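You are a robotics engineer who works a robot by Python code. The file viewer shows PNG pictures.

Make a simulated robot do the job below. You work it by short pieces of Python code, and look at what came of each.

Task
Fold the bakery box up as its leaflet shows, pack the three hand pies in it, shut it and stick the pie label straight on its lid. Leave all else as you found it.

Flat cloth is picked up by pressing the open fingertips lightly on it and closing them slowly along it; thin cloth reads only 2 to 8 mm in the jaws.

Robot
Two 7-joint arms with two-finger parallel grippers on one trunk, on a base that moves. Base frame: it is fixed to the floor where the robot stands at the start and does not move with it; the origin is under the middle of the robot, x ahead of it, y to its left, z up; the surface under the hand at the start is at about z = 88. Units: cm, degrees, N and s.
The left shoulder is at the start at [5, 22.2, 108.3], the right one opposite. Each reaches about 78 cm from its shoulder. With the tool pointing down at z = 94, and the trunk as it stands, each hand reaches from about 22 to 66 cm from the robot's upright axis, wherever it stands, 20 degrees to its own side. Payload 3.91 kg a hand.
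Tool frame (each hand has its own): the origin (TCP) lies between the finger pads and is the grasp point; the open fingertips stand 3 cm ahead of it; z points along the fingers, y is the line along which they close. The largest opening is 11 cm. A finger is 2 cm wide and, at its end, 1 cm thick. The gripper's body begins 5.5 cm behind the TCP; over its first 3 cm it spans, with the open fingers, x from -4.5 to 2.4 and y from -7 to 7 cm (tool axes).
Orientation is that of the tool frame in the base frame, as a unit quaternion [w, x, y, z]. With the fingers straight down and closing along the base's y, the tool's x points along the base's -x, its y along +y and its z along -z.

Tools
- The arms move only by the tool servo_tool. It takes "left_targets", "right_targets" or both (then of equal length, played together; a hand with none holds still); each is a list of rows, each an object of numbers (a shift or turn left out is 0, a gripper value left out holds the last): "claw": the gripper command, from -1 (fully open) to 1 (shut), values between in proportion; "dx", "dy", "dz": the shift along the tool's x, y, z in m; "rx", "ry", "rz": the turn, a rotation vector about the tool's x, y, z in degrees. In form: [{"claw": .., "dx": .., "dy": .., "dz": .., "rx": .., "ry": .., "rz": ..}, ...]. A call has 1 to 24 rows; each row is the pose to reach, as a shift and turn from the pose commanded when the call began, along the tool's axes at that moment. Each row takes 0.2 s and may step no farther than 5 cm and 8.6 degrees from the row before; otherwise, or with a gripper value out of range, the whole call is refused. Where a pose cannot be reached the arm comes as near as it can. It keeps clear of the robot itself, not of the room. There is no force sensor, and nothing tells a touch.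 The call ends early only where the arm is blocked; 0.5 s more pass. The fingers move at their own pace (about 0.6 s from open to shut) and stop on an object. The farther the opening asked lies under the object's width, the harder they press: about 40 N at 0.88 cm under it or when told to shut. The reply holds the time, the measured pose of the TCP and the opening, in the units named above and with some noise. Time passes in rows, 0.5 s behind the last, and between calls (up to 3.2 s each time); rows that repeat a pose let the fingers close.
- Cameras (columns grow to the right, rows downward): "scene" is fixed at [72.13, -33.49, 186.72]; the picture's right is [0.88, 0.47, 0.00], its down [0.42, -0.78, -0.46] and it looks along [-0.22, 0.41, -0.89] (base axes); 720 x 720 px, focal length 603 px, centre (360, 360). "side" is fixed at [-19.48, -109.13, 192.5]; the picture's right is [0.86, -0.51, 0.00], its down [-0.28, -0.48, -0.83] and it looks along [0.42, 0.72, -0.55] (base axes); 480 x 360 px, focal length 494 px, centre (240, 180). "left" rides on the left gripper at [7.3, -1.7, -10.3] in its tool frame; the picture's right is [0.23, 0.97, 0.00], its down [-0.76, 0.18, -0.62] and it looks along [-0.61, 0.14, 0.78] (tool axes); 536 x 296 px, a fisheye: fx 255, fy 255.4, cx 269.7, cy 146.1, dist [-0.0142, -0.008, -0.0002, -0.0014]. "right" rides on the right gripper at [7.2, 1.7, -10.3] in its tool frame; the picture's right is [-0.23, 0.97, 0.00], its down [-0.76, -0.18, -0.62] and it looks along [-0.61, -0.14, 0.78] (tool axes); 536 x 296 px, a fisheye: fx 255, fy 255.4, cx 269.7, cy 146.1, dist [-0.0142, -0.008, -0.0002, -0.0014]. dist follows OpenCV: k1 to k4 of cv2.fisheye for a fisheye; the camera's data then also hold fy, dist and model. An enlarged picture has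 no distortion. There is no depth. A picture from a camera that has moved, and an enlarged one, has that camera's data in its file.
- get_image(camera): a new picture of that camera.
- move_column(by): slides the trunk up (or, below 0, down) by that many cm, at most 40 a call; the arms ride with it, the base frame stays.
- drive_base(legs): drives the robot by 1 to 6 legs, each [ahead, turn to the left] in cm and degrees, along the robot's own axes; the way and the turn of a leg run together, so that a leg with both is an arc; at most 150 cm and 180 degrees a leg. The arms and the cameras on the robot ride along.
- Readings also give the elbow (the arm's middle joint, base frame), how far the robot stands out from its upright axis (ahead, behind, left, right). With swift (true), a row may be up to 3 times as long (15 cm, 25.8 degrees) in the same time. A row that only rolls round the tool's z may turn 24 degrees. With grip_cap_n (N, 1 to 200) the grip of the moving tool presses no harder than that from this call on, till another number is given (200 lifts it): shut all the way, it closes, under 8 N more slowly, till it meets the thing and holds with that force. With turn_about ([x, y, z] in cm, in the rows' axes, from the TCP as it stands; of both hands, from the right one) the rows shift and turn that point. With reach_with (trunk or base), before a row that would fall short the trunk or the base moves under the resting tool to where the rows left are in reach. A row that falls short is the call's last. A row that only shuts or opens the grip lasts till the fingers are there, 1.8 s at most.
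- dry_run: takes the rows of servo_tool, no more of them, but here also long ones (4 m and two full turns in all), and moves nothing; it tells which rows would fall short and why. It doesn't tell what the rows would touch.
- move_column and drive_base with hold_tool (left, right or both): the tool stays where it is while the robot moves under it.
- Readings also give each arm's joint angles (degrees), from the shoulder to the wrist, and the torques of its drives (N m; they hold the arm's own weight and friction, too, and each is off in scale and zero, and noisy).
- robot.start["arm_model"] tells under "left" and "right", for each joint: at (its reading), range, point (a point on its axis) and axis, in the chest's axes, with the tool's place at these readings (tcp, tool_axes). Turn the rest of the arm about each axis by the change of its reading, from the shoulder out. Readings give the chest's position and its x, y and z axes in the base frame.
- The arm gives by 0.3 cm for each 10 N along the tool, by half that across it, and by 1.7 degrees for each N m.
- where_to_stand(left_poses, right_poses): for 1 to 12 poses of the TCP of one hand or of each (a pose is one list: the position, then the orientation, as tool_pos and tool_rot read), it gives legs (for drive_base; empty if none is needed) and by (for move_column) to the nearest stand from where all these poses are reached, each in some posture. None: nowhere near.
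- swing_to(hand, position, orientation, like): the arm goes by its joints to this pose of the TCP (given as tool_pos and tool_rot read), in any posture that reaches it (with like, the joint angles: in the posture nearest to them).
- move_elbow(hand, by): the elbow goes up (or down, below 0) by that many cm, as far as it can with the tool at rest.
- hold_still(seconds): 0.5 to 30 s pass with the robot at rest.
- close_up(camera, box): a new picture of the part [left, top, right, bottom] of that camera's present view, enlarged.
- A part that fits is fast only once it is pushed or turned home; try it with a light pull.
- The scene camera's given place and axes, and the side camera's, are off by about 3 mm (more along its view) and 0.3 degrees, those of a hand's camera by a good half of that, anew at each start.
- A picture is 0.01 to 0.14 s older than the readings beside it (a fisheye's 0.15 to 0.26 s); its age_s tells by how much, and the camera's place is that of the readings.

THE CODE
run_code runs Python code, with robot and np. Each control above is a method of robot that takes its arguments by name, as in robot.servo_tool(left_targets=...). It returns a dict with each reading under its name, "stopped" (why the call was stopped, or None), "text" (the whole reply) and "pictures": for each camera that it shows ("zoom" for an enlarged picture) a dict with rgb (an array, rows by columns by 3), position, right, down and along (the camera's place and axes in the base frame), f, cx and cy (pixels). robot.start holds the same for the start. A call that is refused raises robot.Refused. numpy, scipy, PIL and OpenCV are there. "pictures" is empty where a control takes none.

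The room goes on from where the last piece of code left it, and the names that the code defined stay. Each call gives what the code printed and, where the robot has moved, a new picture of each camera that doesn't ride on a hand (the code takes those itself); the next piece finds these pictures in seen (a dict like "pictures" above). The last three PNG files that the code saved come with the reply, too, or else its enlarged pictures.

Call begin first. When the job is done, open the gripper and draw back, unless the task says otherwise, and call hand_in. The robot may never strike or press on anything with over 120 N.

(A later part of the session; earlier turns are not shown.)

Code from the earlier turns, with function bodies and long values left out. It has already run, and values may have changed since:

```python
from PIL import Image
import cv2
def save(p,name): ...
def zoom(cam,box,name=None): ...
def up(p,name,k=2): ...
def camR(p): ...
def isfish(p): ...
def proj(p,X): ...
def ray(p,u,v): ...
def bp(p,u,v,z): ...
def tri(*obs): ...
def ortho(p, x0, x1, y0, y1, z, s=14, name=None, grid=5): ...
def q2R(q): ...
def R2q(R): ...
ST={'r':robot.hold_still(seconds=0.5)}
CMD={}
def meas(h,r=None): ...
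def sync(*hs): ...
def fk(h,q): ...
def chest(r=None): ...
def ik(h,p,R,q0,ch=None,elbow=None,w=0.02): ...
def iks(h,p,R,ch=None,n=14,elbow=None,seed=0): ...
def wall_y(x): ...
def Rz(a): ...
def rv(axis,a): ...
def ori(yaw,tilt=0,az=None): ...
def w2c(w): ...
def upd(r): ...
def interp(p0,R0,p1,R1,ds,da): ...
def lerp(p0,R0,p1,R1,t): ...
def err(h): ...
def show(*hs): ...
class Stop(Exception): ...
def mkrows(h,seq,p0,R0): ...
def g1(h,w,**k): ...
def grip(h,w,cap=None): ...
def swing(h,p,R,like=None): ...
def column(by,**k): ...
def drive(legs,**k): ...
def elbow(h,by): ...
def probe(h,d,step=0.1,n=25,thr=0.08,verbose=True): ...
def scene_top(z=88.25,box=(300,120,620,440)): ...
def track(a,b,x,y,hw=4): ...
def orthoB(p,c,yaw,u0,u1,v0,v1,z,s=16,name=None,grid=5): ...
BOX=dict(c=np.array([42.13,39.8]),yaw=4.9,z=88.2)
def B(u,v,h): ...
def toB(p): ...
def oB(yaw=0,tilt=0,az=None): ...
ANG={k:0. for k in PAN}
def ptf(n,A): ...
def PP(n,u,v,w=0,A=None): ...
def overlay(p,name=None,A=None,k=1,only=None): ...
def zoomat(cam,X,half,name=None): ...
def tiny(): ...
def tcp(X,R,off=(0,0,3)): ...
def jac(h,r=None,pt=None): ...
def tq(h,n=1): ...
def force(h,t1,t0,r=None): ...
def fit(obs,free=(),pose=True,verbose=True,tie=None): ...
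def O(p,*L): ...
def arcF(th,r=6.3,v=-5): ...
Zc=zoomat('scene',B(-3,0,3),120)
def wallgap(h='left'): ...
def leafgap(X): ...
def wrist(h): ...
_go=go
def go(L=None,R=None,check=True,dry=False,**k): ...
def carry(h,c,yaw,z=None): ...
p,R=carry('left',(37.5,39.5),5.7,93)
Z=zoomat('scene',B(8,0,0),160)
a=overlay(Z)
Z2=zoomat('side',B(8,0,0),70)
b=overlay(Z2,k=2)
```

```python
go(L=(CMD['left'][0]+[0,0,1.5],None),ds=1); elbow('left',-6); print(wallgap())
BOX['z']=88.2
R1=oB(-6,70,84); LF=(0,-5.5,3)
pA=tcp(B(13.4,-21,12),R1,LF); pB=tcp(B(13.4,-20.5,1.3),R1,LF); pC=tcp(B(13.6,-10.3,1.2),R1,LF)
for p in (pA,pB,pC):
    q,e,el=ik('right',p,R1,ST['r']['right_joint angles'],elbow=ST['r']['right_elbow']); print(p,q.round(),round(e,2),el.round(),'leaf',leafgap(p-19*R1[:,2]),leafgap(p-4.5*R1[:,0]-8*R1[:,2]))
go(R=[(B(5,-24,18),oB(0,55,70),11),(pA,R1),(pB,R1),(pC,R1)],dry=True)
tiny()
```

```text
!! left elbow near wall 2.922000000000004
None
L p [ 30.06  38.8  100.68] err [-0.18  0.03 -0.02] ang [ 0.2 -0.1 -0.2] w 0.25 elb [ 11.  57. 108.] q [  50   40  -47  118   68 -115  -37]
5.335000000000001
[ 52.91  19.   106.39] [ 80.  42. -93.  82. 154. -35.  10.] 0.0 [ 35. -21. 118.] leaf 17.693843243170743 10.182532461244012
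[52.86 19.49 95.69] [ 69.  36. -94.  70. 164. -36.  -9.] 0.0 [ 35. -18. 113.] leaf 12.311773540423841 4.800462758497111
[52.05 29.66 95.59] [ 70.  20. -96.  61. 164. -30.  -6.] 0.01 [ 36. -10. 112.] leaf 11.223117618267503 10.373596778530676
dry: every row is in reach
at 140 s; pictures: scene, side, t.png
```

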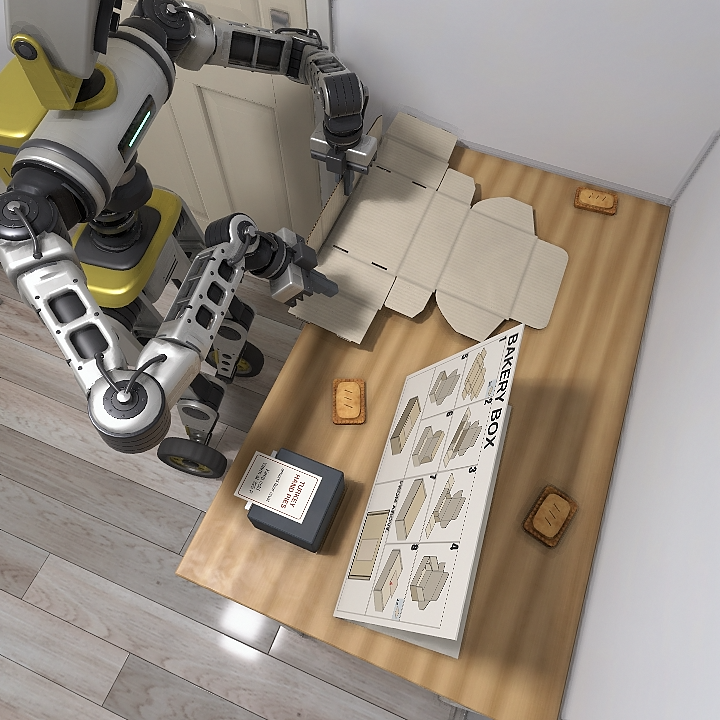

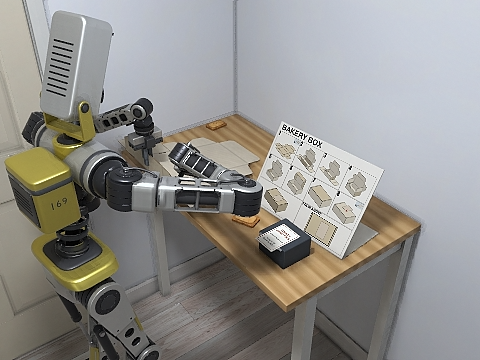

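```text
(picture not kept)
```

```python
def hand(h,name=None,k=2,ov=False):
    p=robot.get_image(camera=h)['pictures'][h]
    im=overlay(p,k=k,only=None if ov else ['base'][:0] or None) if ov else cv2.resize(np.asarray(p['rgb']).astype(np.uint8),None,fx=k,fy=k,interpolation=cv2.INTER_CUBIC)
    if name: Image.fromarray(im).save(name)
    return p
go(R=(B(5,-24,18),oB(0,55,70),11)); show('right')
go(R=(pA,R1)); show('right')
go(R=(pB+[0,0,1.2],R1),ds=1.5); show('right')
hand('right','a.png'); up(zoomat('scene',B(12,-22,3),75),'b.png',1)
```

```text
R p [ 44.63  15.94 106.22] err [-0.23 -0.18  0.02] ang [ 0.1 -0.   0.1] w 10.97 elb [ 31. -26. 117.] q [ 71  55 -78 116  82 -36  67]
R p [ 52.78  18.86 106.36] err [-0.13 -0.14 -0.03] ang [ 0.  -0.   0.1] w 10.97 elb [ 33. -20. 112.] q [ 61  40 -63  82 124 -46  28]
R p [52.68 19.28 96.75] err [-0.18 -0.21 -0.14] ang [ 0.  -0.1  0.1] w 10.97 elb [ 32. -18. 107.] q [ 52  34 -62  72 126 -45  12]
at 146 s; pictures: scene, side, a.png, b.png
```

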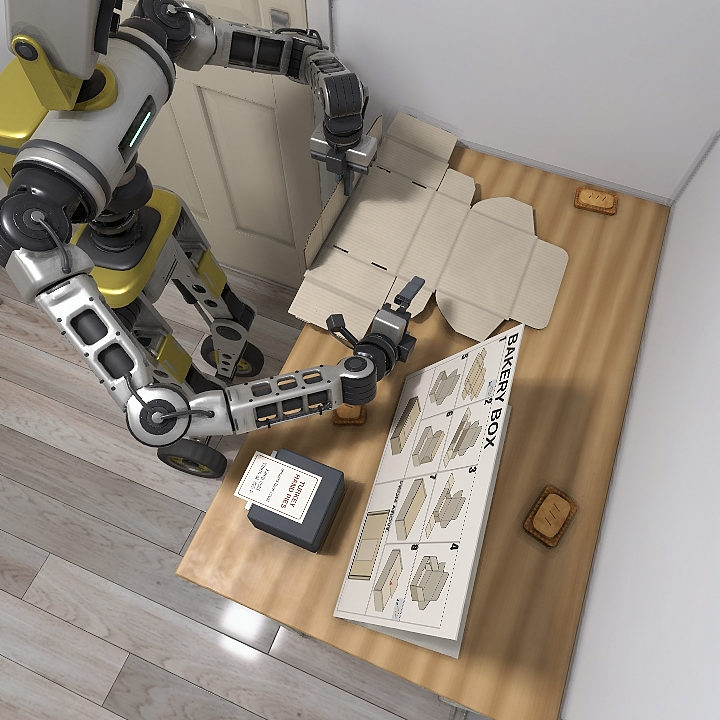

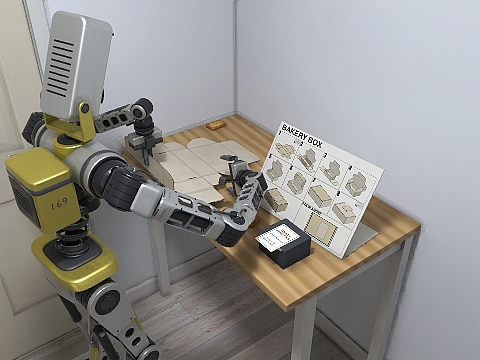

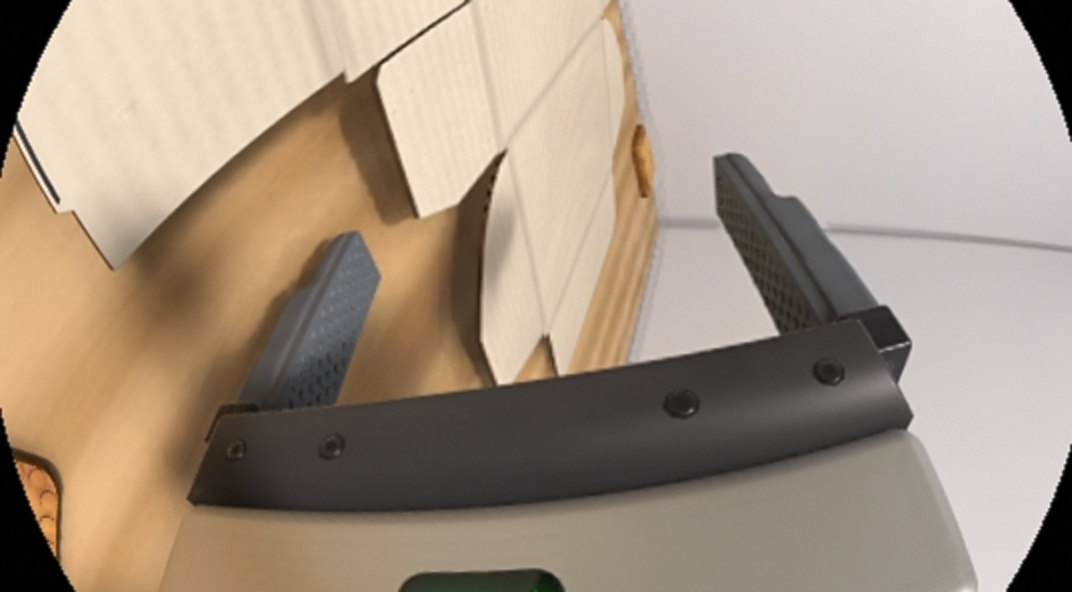

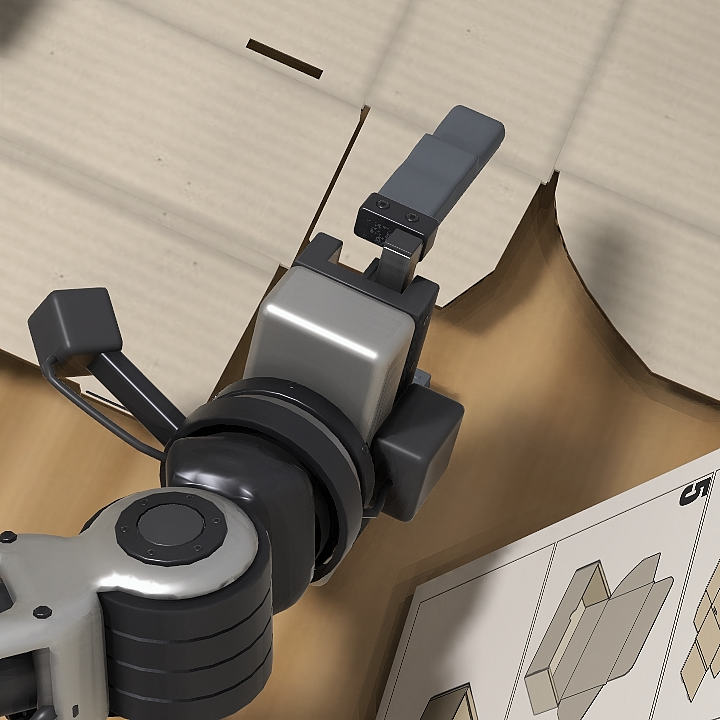

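```python
Rp=hand('right'); Z=zoomat('scene',B(12,-22,3),75)
for a,b in [((210,109),(441,308)),((253,75),(555,172)),((234.5,1),(367,106))]:
    X,e=tri((Rp,*a),(Z,*b)); print(toB(X),e)
print(toB(meas('right')[0]+meas('right')[1]@LF)); tiny()
```

```text
[ 13.86 -18.41   2.73] [0.0, 0.0]
[ 15.86 -10.59   2.43] [0.05, 0.05]
[  8.12 -11.26   3.54] [0.12, 0.12]
[ 13.21 -20.69   2.36]
at 146 s; pictures: t.png
```

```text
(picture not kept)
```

```python
pB=tcp(B(13.2,-20.5,1.3),R1,LF); pC=tcp(B(13.6,-10.2,1.4),R1,LF)
go(R=[(pB,R1),(pC,R1)],ds=0.8); show('right')
go(L=(CMD['left'][0]-[0,0,6.2],None),ds=0.8); show('left'); print(wallgap())
grip('left',4); 
go(L=(CMD['left'][0]+[0,0,8],None),ds=1.5); show('left'); print(wallgap())
ANG.update(F=100,K=12)
overlay(zoomat('scene',B(8,0,0),150),'a.png'); hand('right','b.png');
```

```text
R p [51.98 29.56 95.62] err [-0.06 -0.2  -0.17] ang [-0.  -0.1 -0. ] w 10.97 elb [ 33. -10. 107.] q [ 55  18 -66  61 121 -39  15]
L p [30.23 38.86 94.55] err [-0.01  0.09  0.05] ang [-0.1 -0.3 -0. ] w 0.25 elb [ 10.  59. 109.] q [  52   45  -62  116   66 -100  -37]
3.705999999999996
!! left elbow near wall 2.3569999999999993
L p [ 30.25  38.75 102.48] err [ 0.01 -0.02 -0.02] ang [-0.2 -0.2 -0.1] w 3.97 elb [ 11.  60. 116.] q [  69   48  -68  118   81 -102  -31]
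2.3569999999999993
at 154 s; pictures: scene, side, a.png, b.png
```

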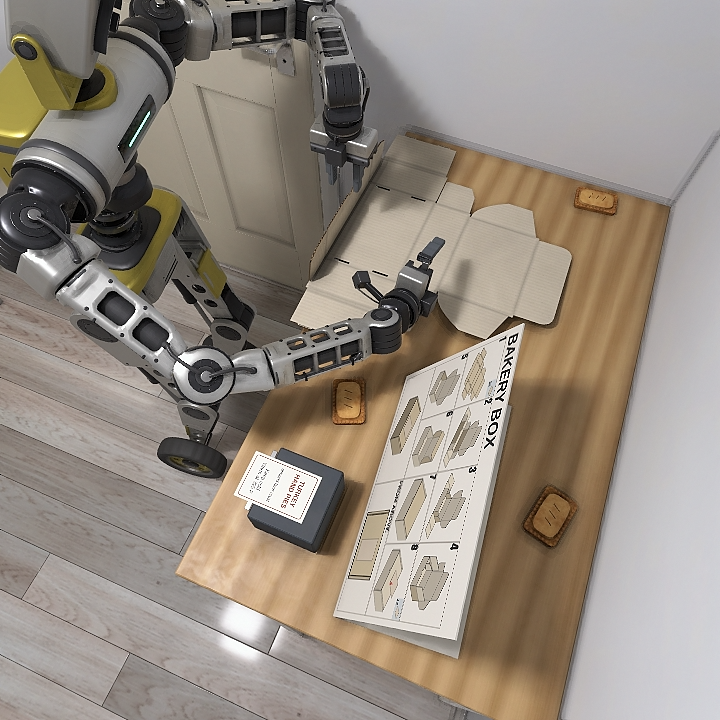

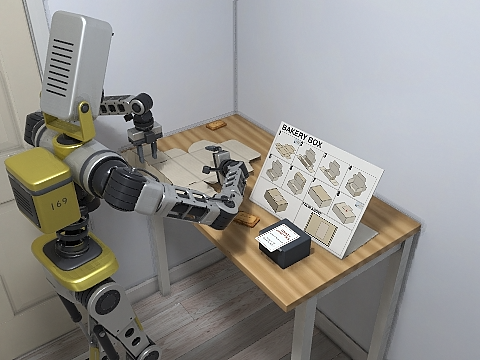

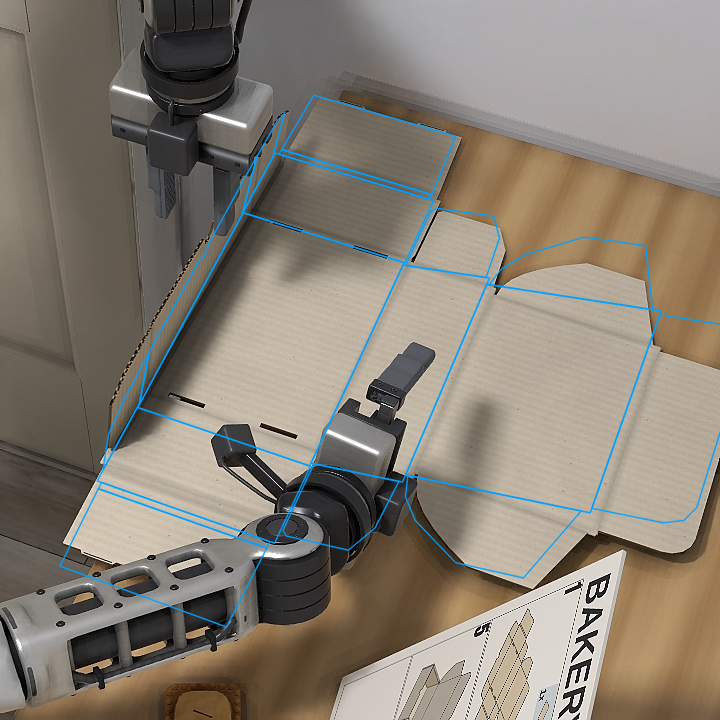

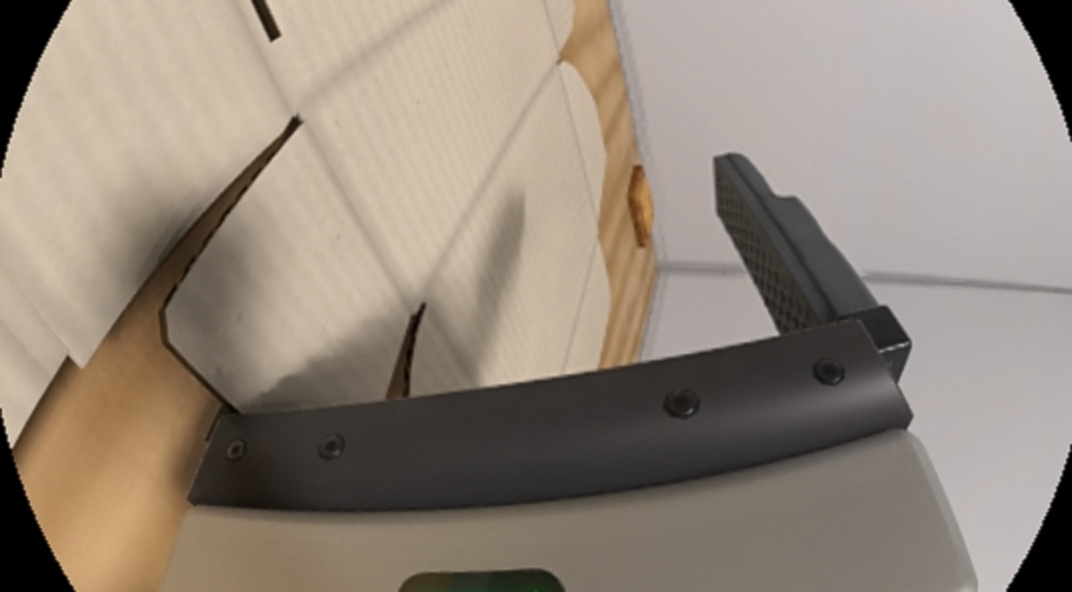

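```python
go(L=(B(2,0,13),oB(-60),9),da=8); go(L=(B(2,0,8),oB(0),9),da=8); show('left'); print(wallgap())
go(L=(B(2,0,2.5),None),ds=0.7); show('left')
Za=zoomat('scene',B(8,0,0),150)
def arcK(th,r,v): return B(7.9+r*np.cos(np.radians(th)),v,r*np.sin(np.radians(th)))
def rotK(th): return rv(Rz(BOX['yaw'])@np.array([0,-1.,0]),th)
way=[]
for t in range(18,53,4):
    Rt=rotK((t-14)*0.5)@R1
    way.append((tcp(arcK(t,5.8,-10.2),Rt,LF),Rt))
go(R=way,ds=0.6); show()
Zb=zoomat('scene',B(8,0,0),150)
ANG.update(K=14); a=overlay(Za); ANG['K']=50; b=overlay(Zb); Image.fromarray(np.hstack([a,b])).save('a.png')
```

```text
L p [39.43 39.61 96.15] err [-0.06 -0.09 -0.05] ang [ 0.3 -0.1  0. ] w 8.99 elb [ 16.  56. 111.] q [ 63  34 -66  93  68 -99  44]
7.30599999999999
L p [39.46 39.73 91.47] err [-0.03  0.03  0.77] ang [-0.1 -0.7 -0.1] w 8.96 elb [ 15.  55. 109.] q [ 58  34 -67  90  64 -93  41]
L p [39.25 39.67 91.45] err [-0.24 -0.03  0.75] ang [ 0.  -0.6 -0.3] w 8.96 elb [ 15.  55. 110.] q [ 58  34 -67  90  64 -93  41]
R p [48.32 29.12 98.28] err [ 0.14 -0.26 -0.22] ang [-0.  -0.3 -0.4] w 10.97 elb [ 33. -14. 107.] q [ 54  27 -71  83 110 -22  16]
at 161 s; pictures: scene, side, a.png
```

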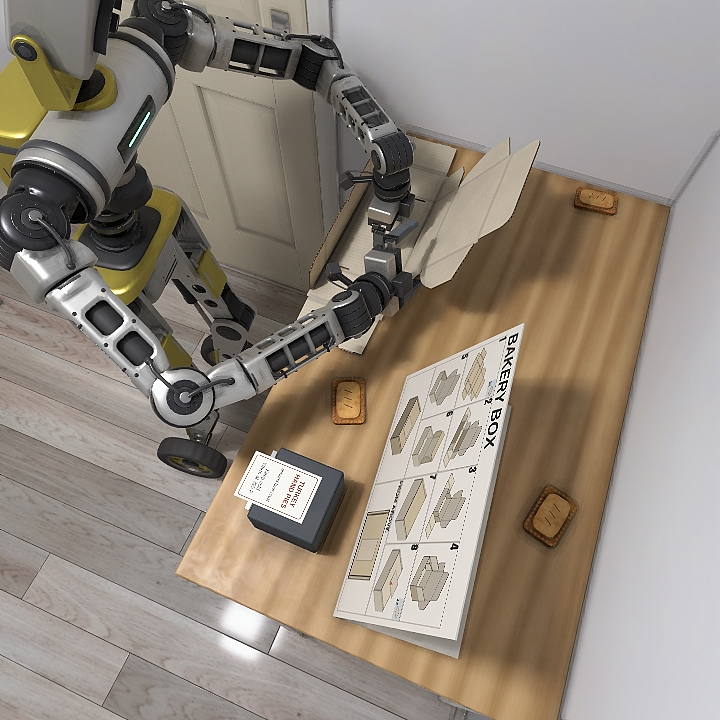

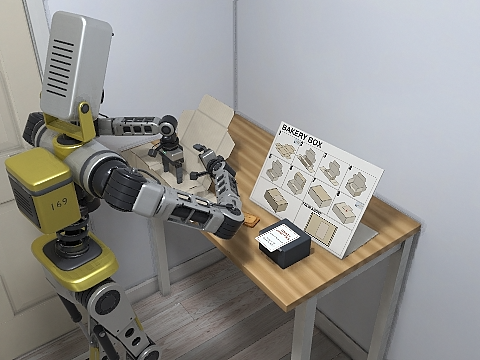

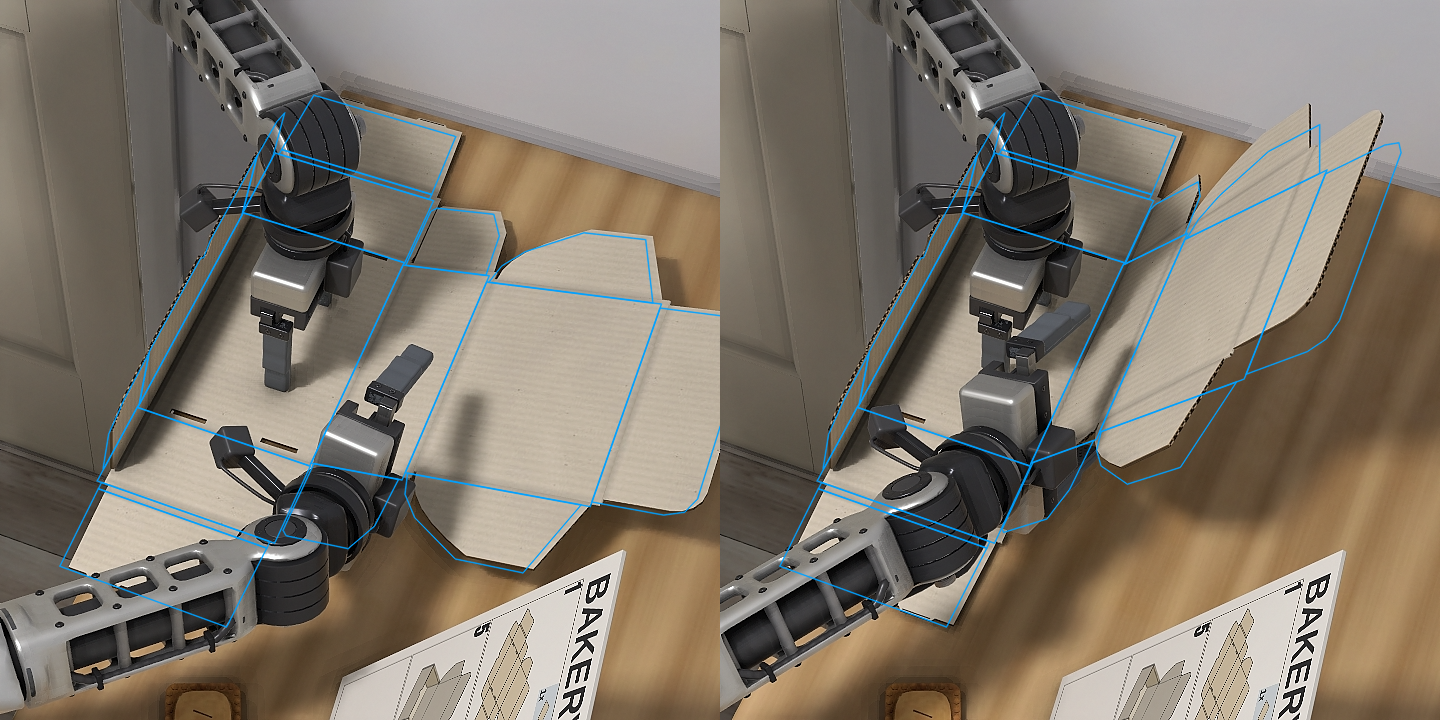

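```python
way=[]
for t in range(54,67,4):
    Rt=rotK(18)@R1; way.append((tcp(arcK(t,5.8,-10.2),Rt,LF),Rt))
go(R=way,ds=0.6); upd(robot.hold_still(seconds=3)); show()
way=[]
for t in range(60,15,-6):
    Rt=rotK(min(18,(t-14)*0.5))@R1; way.append((tcp(arcK(t,5.8,-10.4),Rt,LF),Rt))
go(R=way,ds=1)
go(R=(tcp(B(13.2,-20.5,2.2),R1,LF),R1),ds=1.5); show('right')
Za=zoomat('scene',B(8,0,3),150); ANG['K']=35; overlay(Za,'a.png');
```

```text
L p [39.2  39.58 91.26] err [-0.29 -0.12  0.56] ang [ 0.  -0.1 -0.7] w 8.98 elb [ 15.  55. 109.] q [ 58  34 -67  90  64 -93  41]
R p [46.85 29.07 99.34] err [ 0.03 -0.17 -0.02] ang [ 0.3 -0.5 -0.2] w 10.97 elb [ 33. -15. 108.] q [ 57  30 -76  87 108 -18  21]
R p [52.71 19.4  96.6 ] err [ 0.04 -0.07  0.01] ang [ 0.2 -0.1 -0.2] w 10.97 elb [ 31. -18. 107.] q [ 51  34 -62  72 126 -45  12]
at 170 s; pictures: scene, side, a.png
```

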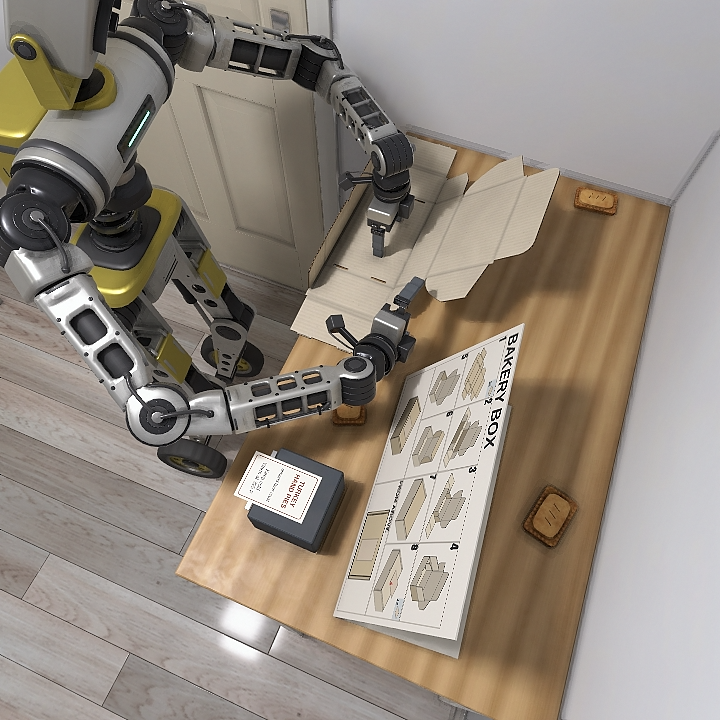

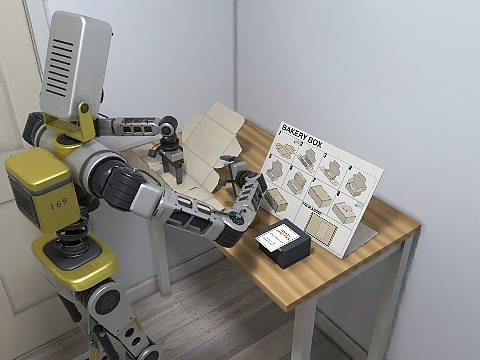

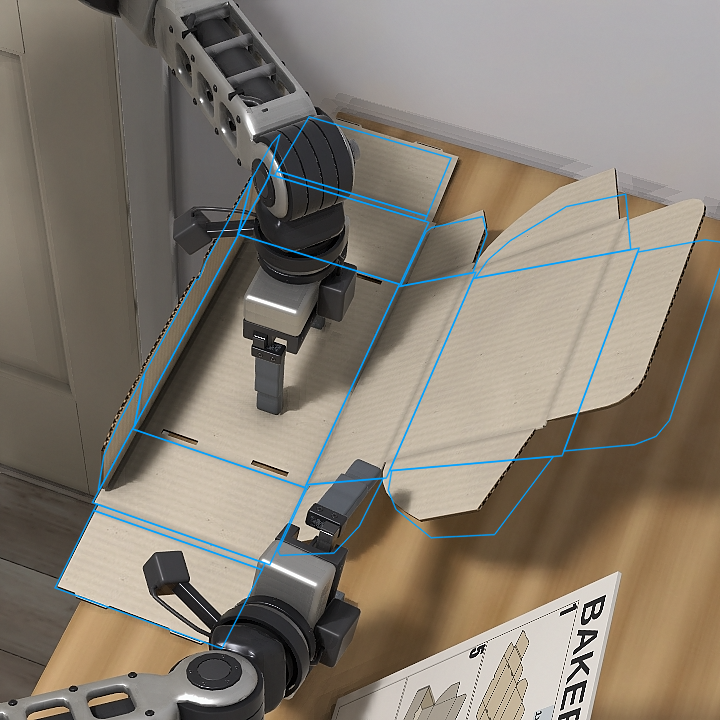

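```python
fit(O(Za,('base',4.05,-11.15,270,467.5),('base',-4.05,-11.15,180,436.5),('KEL',13.7,18.75,485,210),('WL',27.4,17.7,616,169),('WR',27.4,-17.7,480,508),('WR',22.1,-17.7,421,520),('lid',30.5,-10.65,544,427),('FER',-13.7,-18.75,102,452)),['K','lid','F'])
edge=(29.8+(69-BOX['c'][1])*0.0998-BOX['c'][0]); print('edge u',edge)
def corner(R,n,w=0):
    cs=[np.array([a,b,3.]) for a in(-1,1) for b in(-1-w/2,1+w/2)]; d=np.array([n@(R@c) for c in cs]); k=np.exp((d-d.max())/0.15); return (np.array(cs)*k[:,None]).sum(0)/k.sum()
Rl=oB(0,25)
go(L=(CMD['left'][0]+[0,0,3],None),ds=1)
pl=tcp(B(-1.6,-1,0),Rl,(1,0,3))
go(L=(pl+[0,0,1.5],Rl,9),ds=1,da=4); show('left'); print(wallgap())
go(L=(pl-[0,0,0.6],Rl),ds=0.5); show('left'); print(wallgap())
R2=oB(-2,72,88)
go(R=(tcp(B(13.8,-21,2.6),R2),R2,0),ds=1.2); show('right')
Za=zoomat('scene',B(8,0,3),150); overlay(Za,'a.png'); hand('right','b.png',ov=True);
```

```text
c [37.82 39.76] yaw 5.3 {'K': np.float64(42.5), 'lid': np.float64(1.3), 'F': np.float64(95.3)} res [0. 0. 1. 1. 2. 0. 2. 0.]
edge u -5.103276615360798
L p [35.96 38.46 92.96] err [-0.   -0.12  0.12] ang [0.1 0.1 0.1] w 8.99 elb [  8.  59. 109.] q [ 50  47 -69 118  42 -80  58]
3.0079999999999956
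L p [35.87 38.52 91.32] err [-0.09 -0.06  0.58] ang [ 0.  -0.5 -0.1] w 8.98 elb [  8.  59. 109.] q [ 48  47 -70 117  39 -78  58]
3.4440000000000026
R p [53.57 17.09 91.74] err [-0.11 -0.2   0.01] ang [ 0.3 -0.   0.2] w 0.0 elb [ 31. -15. 105.] q [ 47  28 -56  55 131 -57  -4]
at 175 s; pictures: scene, side, a.png, b.png
```

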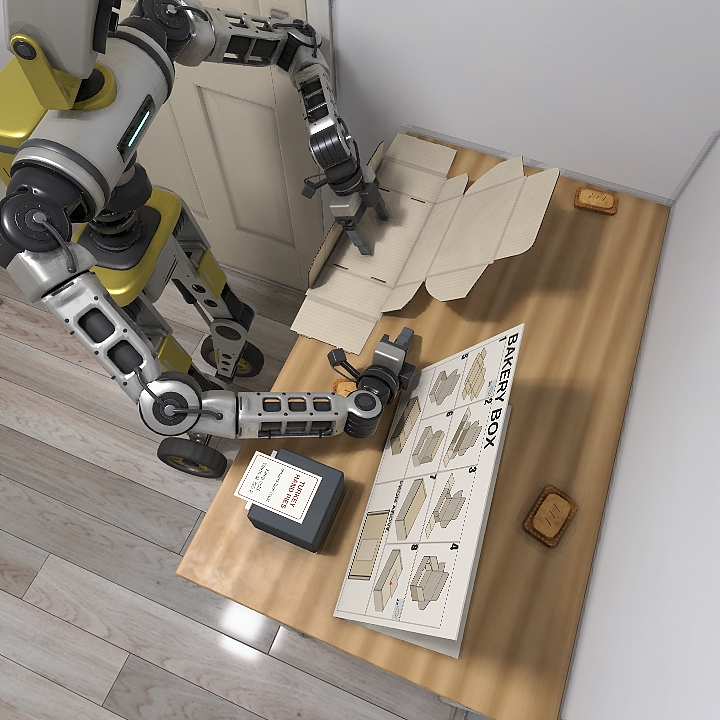

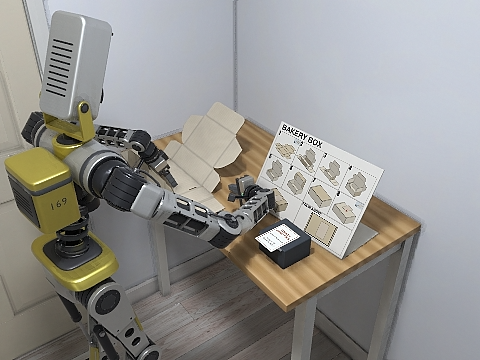

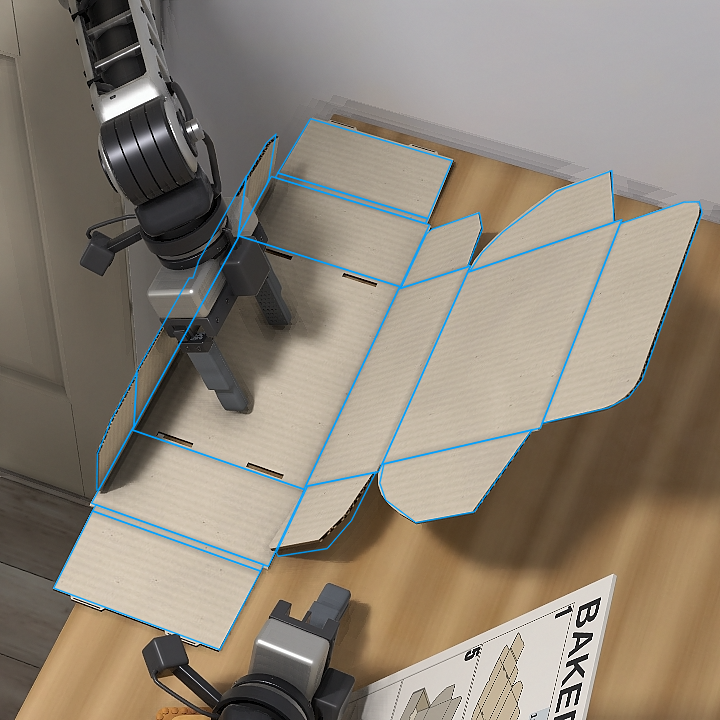

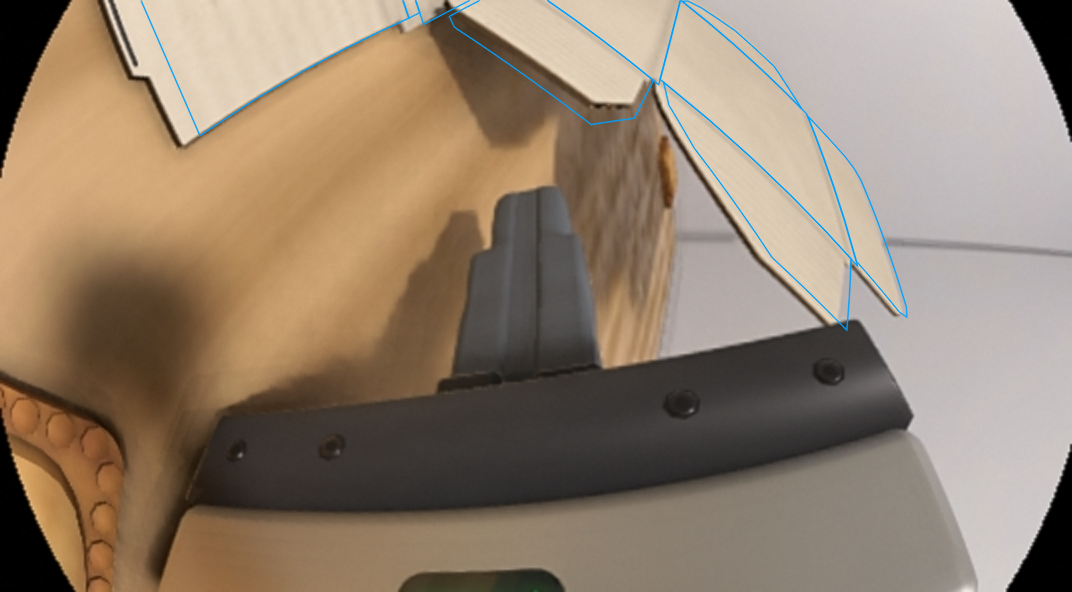

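```python
def poseK(t,r=6.0,v=-10.0):
    az=np.interp(t,[45,90],[88,101]); Rt=oB(az-90,np.interp(t,[90,130],[72,66]),az)
    n=Rz(BOX['yaw'])@np.array([-np.sin(np.radians(t)),0,np.cos(np.radians(t))])
    X=B(7.7+r*np.cos(np.radians(t)),v,r*np.sin(np.radians(t)))-0.2*n
    return tcp(X,Rt,corner(Rt,n)),Rt
print([round(leafgap(p-19*Q[:,2]),1) for p,Q in map(poseK,range(40,135,10))],[round(leafgap(p-4.5*Q[:,0]-9*Q[:,2]),1) for p,Q in map(poseK,range(40,135,10))])
go(R=[(tcp(B(13.7,-17,3.0),R2),R2),poseK(41)],ds=0.8)
go(R=[poseK(t) for t in range(45,91,3)],ds=0.6); show()
Za=zoomat('scene',B(8,0,8),150); ANG['K']=90; overlay(Za,'a.png');
```

```text
[8.2, 8.7, 8.8, 9.0, 9.1, 9.4, 11.0, 12.2, 13.2, 13.9] [7.3, 7.6, 8.1, 8.6, 9.2, 10.1, 11.3, 12.2, 12.9, 13.5]
L p [35.95 38.43 91.52] err [-0.01 -0.15  0.78] ang [-0.  -0.5  0.1] w 8.98 elb [  8.  59. 109.] q [ 48  47 -70 117  39 -78  58]
R p [48.66 27.74 94.57] err [ 0.25 -0.23 -0.2 ] ang [-0.1 -0.6 -1. ] w 0.0 elb [ 33.  -9. 106.] q [ 54  17 -64  55 128 -58   1]
at 182 s; pictures: scene, side, a.png
```

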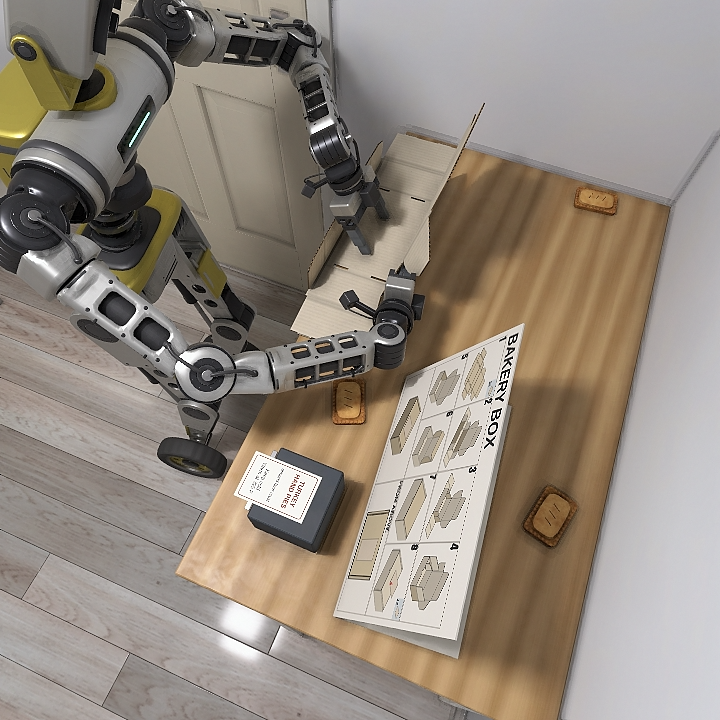

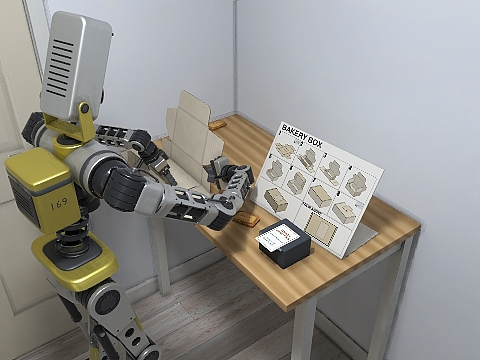

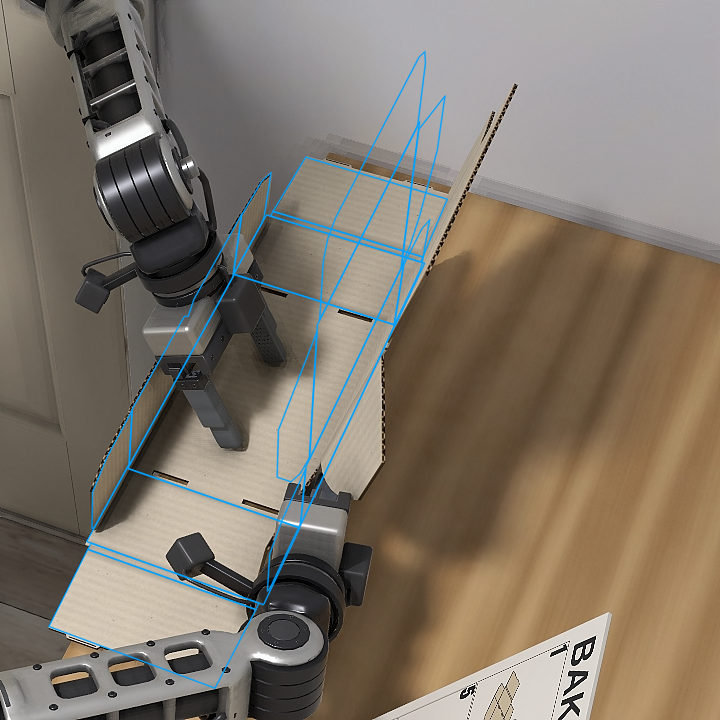

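```python
a=zoomat('side',B(8,-10,10),45); b=zoomat('scene',B(9,-15,9),55)
Image.fromarray(np.hstack([cv2.resize(a['rgb'],None,fx=2,fy=2,interpolation=cv2.INTER_CUBIC)[:,120:840],b['rgb']]).astype(np.uint8)).save('a.png')
hand('right','b.png',ov=True);
```

```text
at 182 s; pictures: a.png, b.png
```

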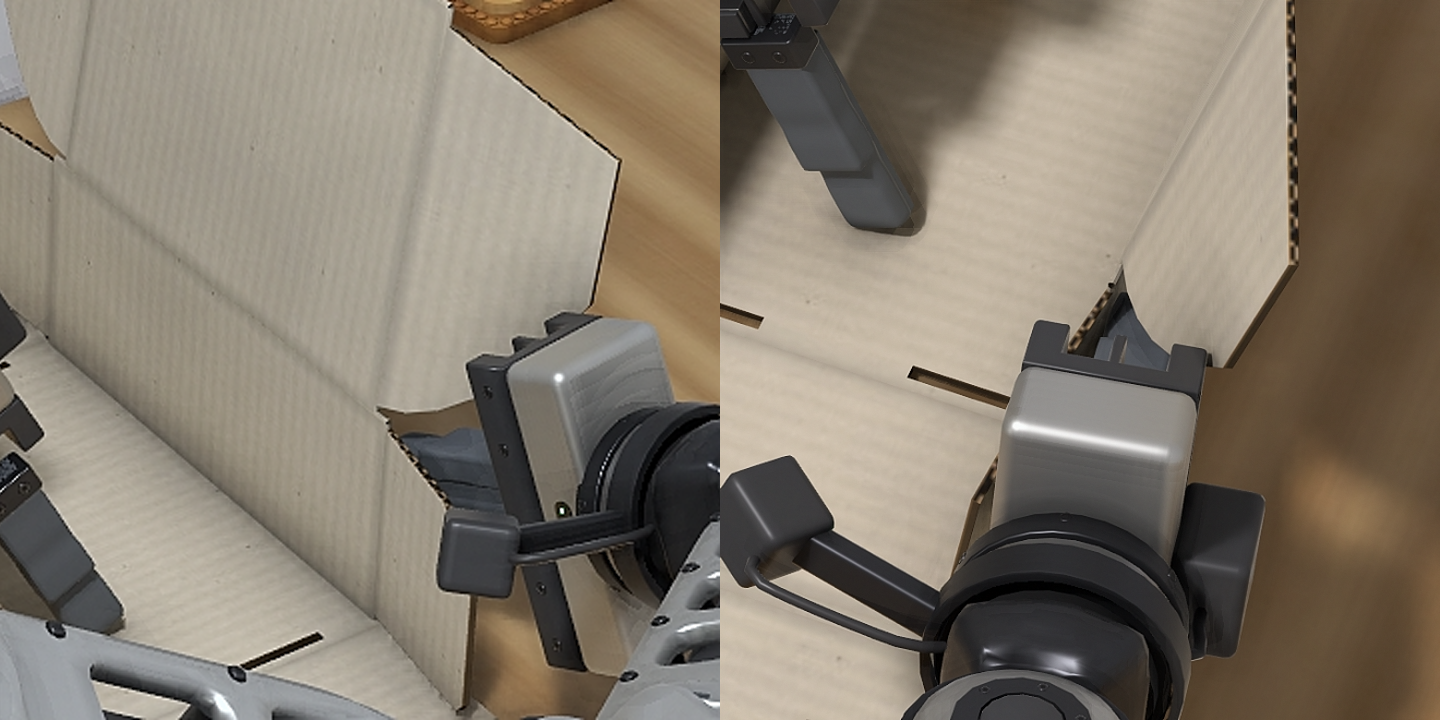

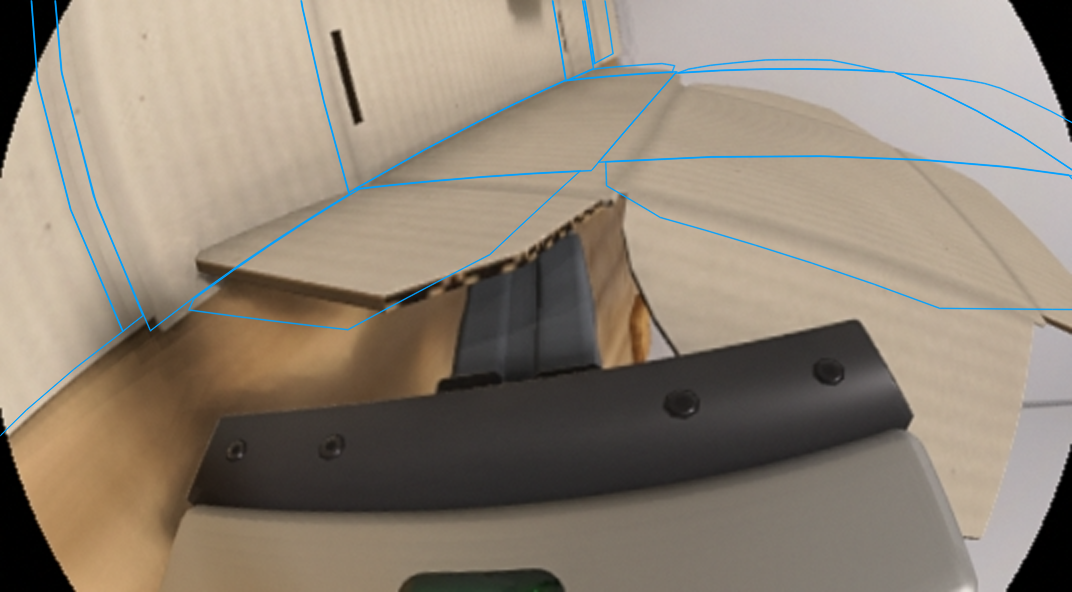

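```python
def poseK2(t,az,tilt,r=6.0,v=-10.0):
    Rt=oB(az-90,tilt,az)
    n=Rz(BOX['yaw'])@np.array([-np.sin(np.radians(t)),0,np.cos(np.radians(t))])
    X=B(7.7+r*np.cos(np.radians(t)),v,r*np.sin(np.radians(t)))-0.2*n
    return tcp(X,Rt,corner(Rt,n)),Rt
go(R=poseK2(82,101,80,r=6.4,v=-11.8),ds=0.4,da=2); show()
Za=zoomat('scene',B(8,0,8),150); ANG['K']=80; overlay(Za,'a.png');
```

```text
L p [35.84 38.4  91.4 ] err [-0.12 -0.18  0.66] ang [ 0.1 -0.3 -0.6] w 8.98 elb [  8.  59. 109.] q [ 48  47 -70 117  39 -78  57]
R p [49.22 26.31 94.5 ] err [-0.28  0.17  0.27] ang [ 0.4 -0.1  0. ] w 0.0 elb [ 32.  -8. 105.] q [ 52  14 -57  46 134 -66 -10]
at 184 s; pictures: scene, side, a.png
```

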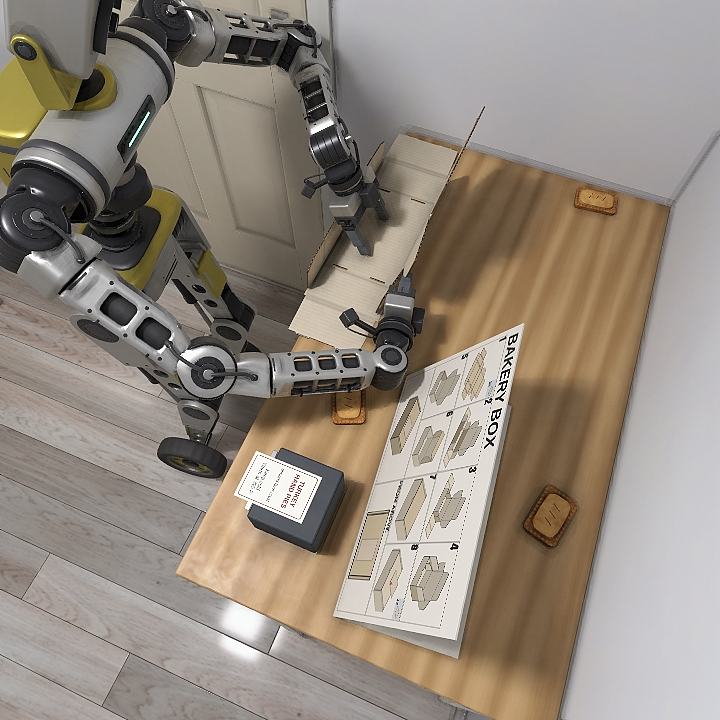

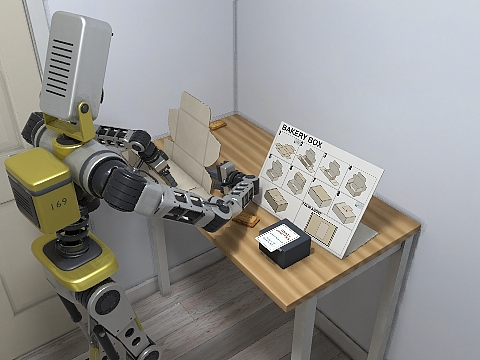

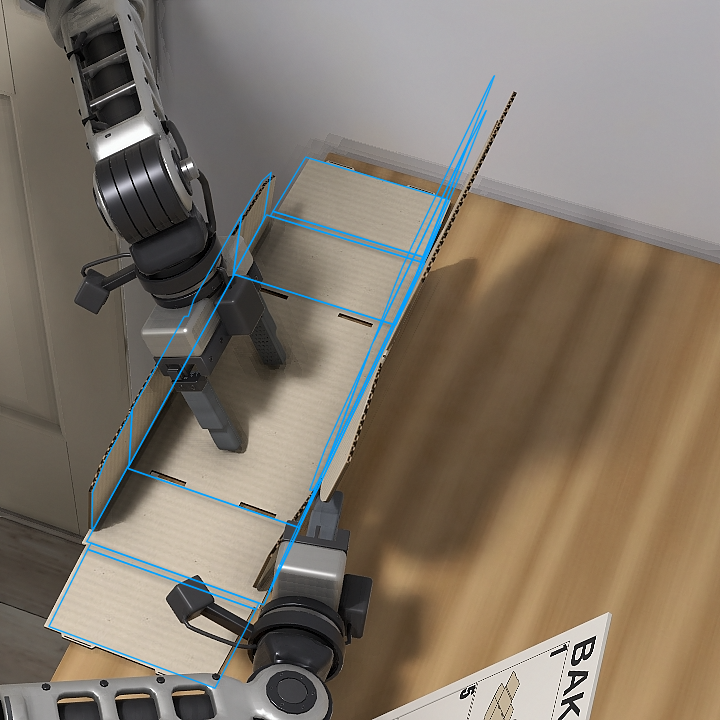

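```python
BOX['yaw']-=0.8; BOX['c']=BOX['c']+[-0.1,-0.1]
go(L=(CMD['left'][0]-[0,0,0.25],None),ds=0.3)
pk=lambda t: poseK2(t,np.interp(t,[82,100],[101,104]),np.interp(t,[82,105,135],[80,79,69]),r=6.4,v=np.interp(t,[82,92],[-11.8,-10.5]))
go(R=[pk(t) for t in range(85,116,3)],ds=0.5); show()
Za=zoomat('scene',B(4,0,8),150); ANG['K']=112; overlay(Za,'a.png'); hand('right','b.png',ov=True);
```

```text
L p [35.85 38.38 91.49] err [-0.11 -0.2   1.  ] ang [-0.2 -0.7 -0.5] w 8.98 elb [  8.  59. 109.] q [ 48  47 -69 117  40 -78  57]
R p [45.46 27.19 95.96] err [-0.05 -0.21  0.18] ang [ 0.6 -0.1 -0.6] w 0.0 elb [ 32. -11. 105.] q [ 51  21 -63  64 131 -57   1]
at 188 s; pictures: scene, side, a.png, b.png
```

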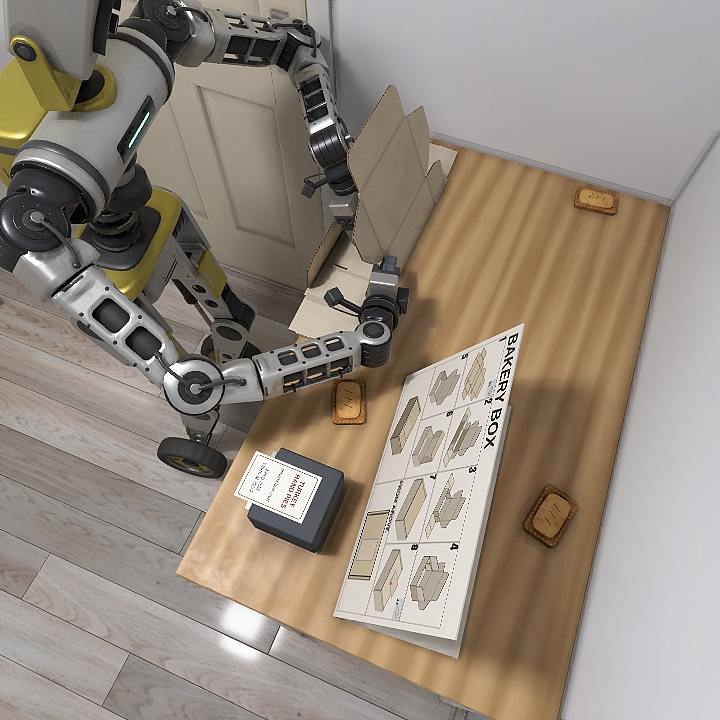

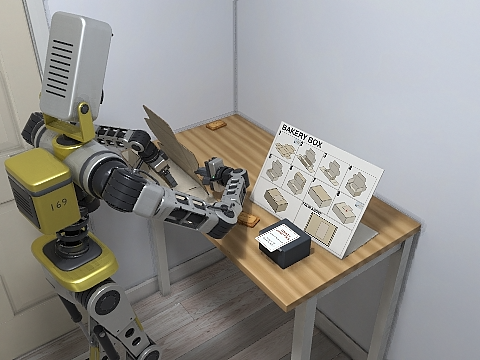

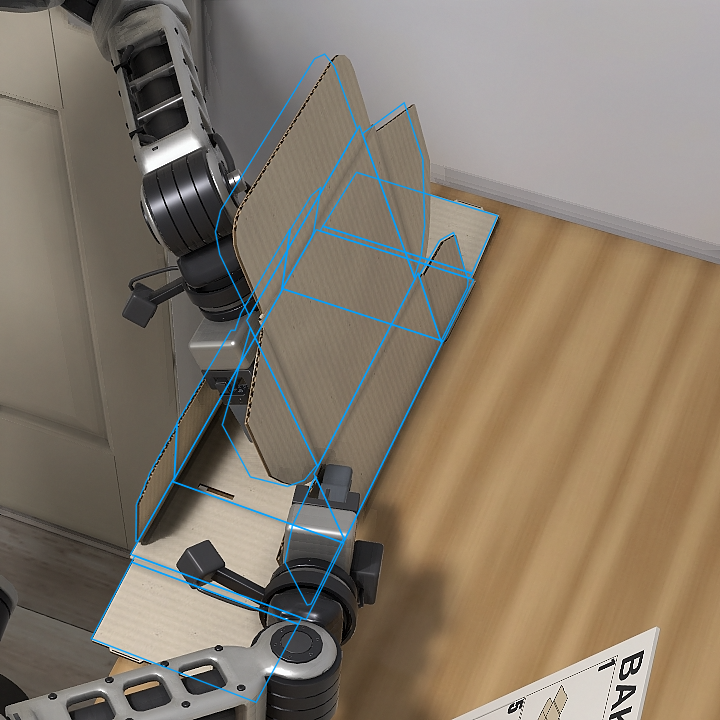

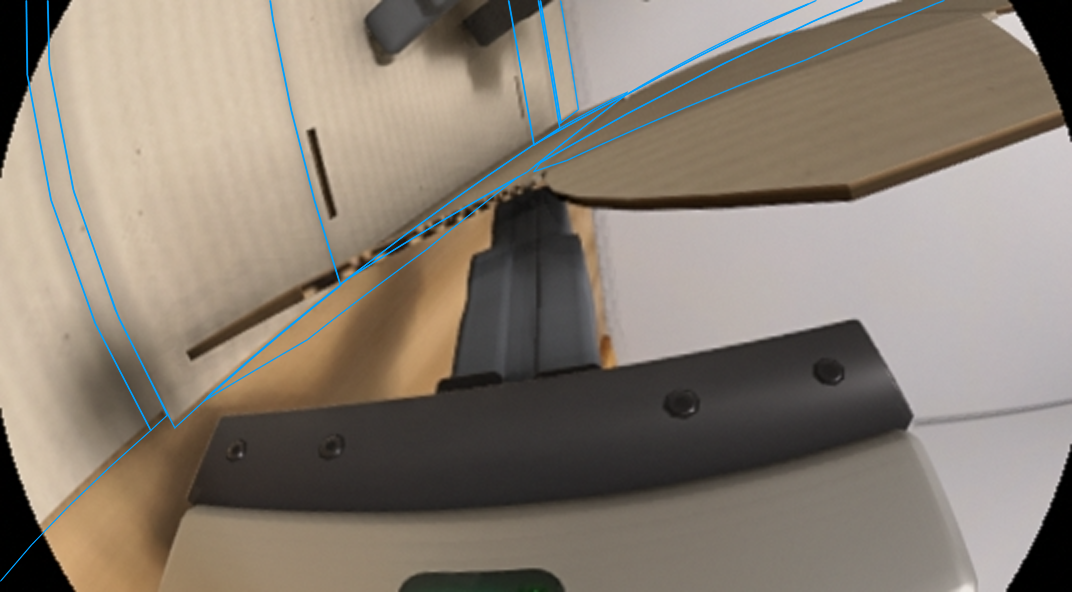

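```python
go(R=[pk(t) for t in range(118,131,3)],ds=0.5); show()
Za=zoomat('scene',B(4,0,8),150); ANG.update(K=127,lid=-15); a=overlay(Za); Ra=hand('right'); ra=overlay(Ra,k=2)
upd(robot.hold_still(seconds=2))
go(R=[poseK2(t,102,79,r=6.4,v=-11.5) for t in (120,110,100,90,80,72)],ds=0.8); show()
Zb=zoomat('scene',B(4,0,8),150); ANG.update(K=90,lid=0); b=overlay(Zb)
Image.fromarray(np.hstack([a,b])).save('a.png'); Image.fromarray(ra).save('b.png')
```

```text
L p [35.77 38.44 91.25] err [-0.19 -0.14  0.76] ang [ 0.  -0.6 -0.5] w 8.91 elb [  8.  59. 109.] q [ 48  47 -70 117  39 -78  57]
R p [44.05 27.35 95.39] err [ 0.03 -0.09  0.22] ang [ 0.7 -0.2 -0.2] w 0.0 elb [ 32. -12. 106.] q [ 52  23 -66  70 126 -53   6]
L p [35.78 38.44 91.25] err [-0.18 -0.14  0.76] ang [ 0.  -0.6 -0.5] w 8.91 elb [  8.  59. 109.] q [ 48  47 -70 117  39 -78  57]
R p [50.2  26.2  93.86] err [-0.12 -0.06  0.02] ang [0.3 0.  0.1] w 0.0 elb [ 33.  -6. 106.] q [ 53  12 -57  39 133 -69 -11]
at 194 s; pictures: scene, side, a.png, b.png
```

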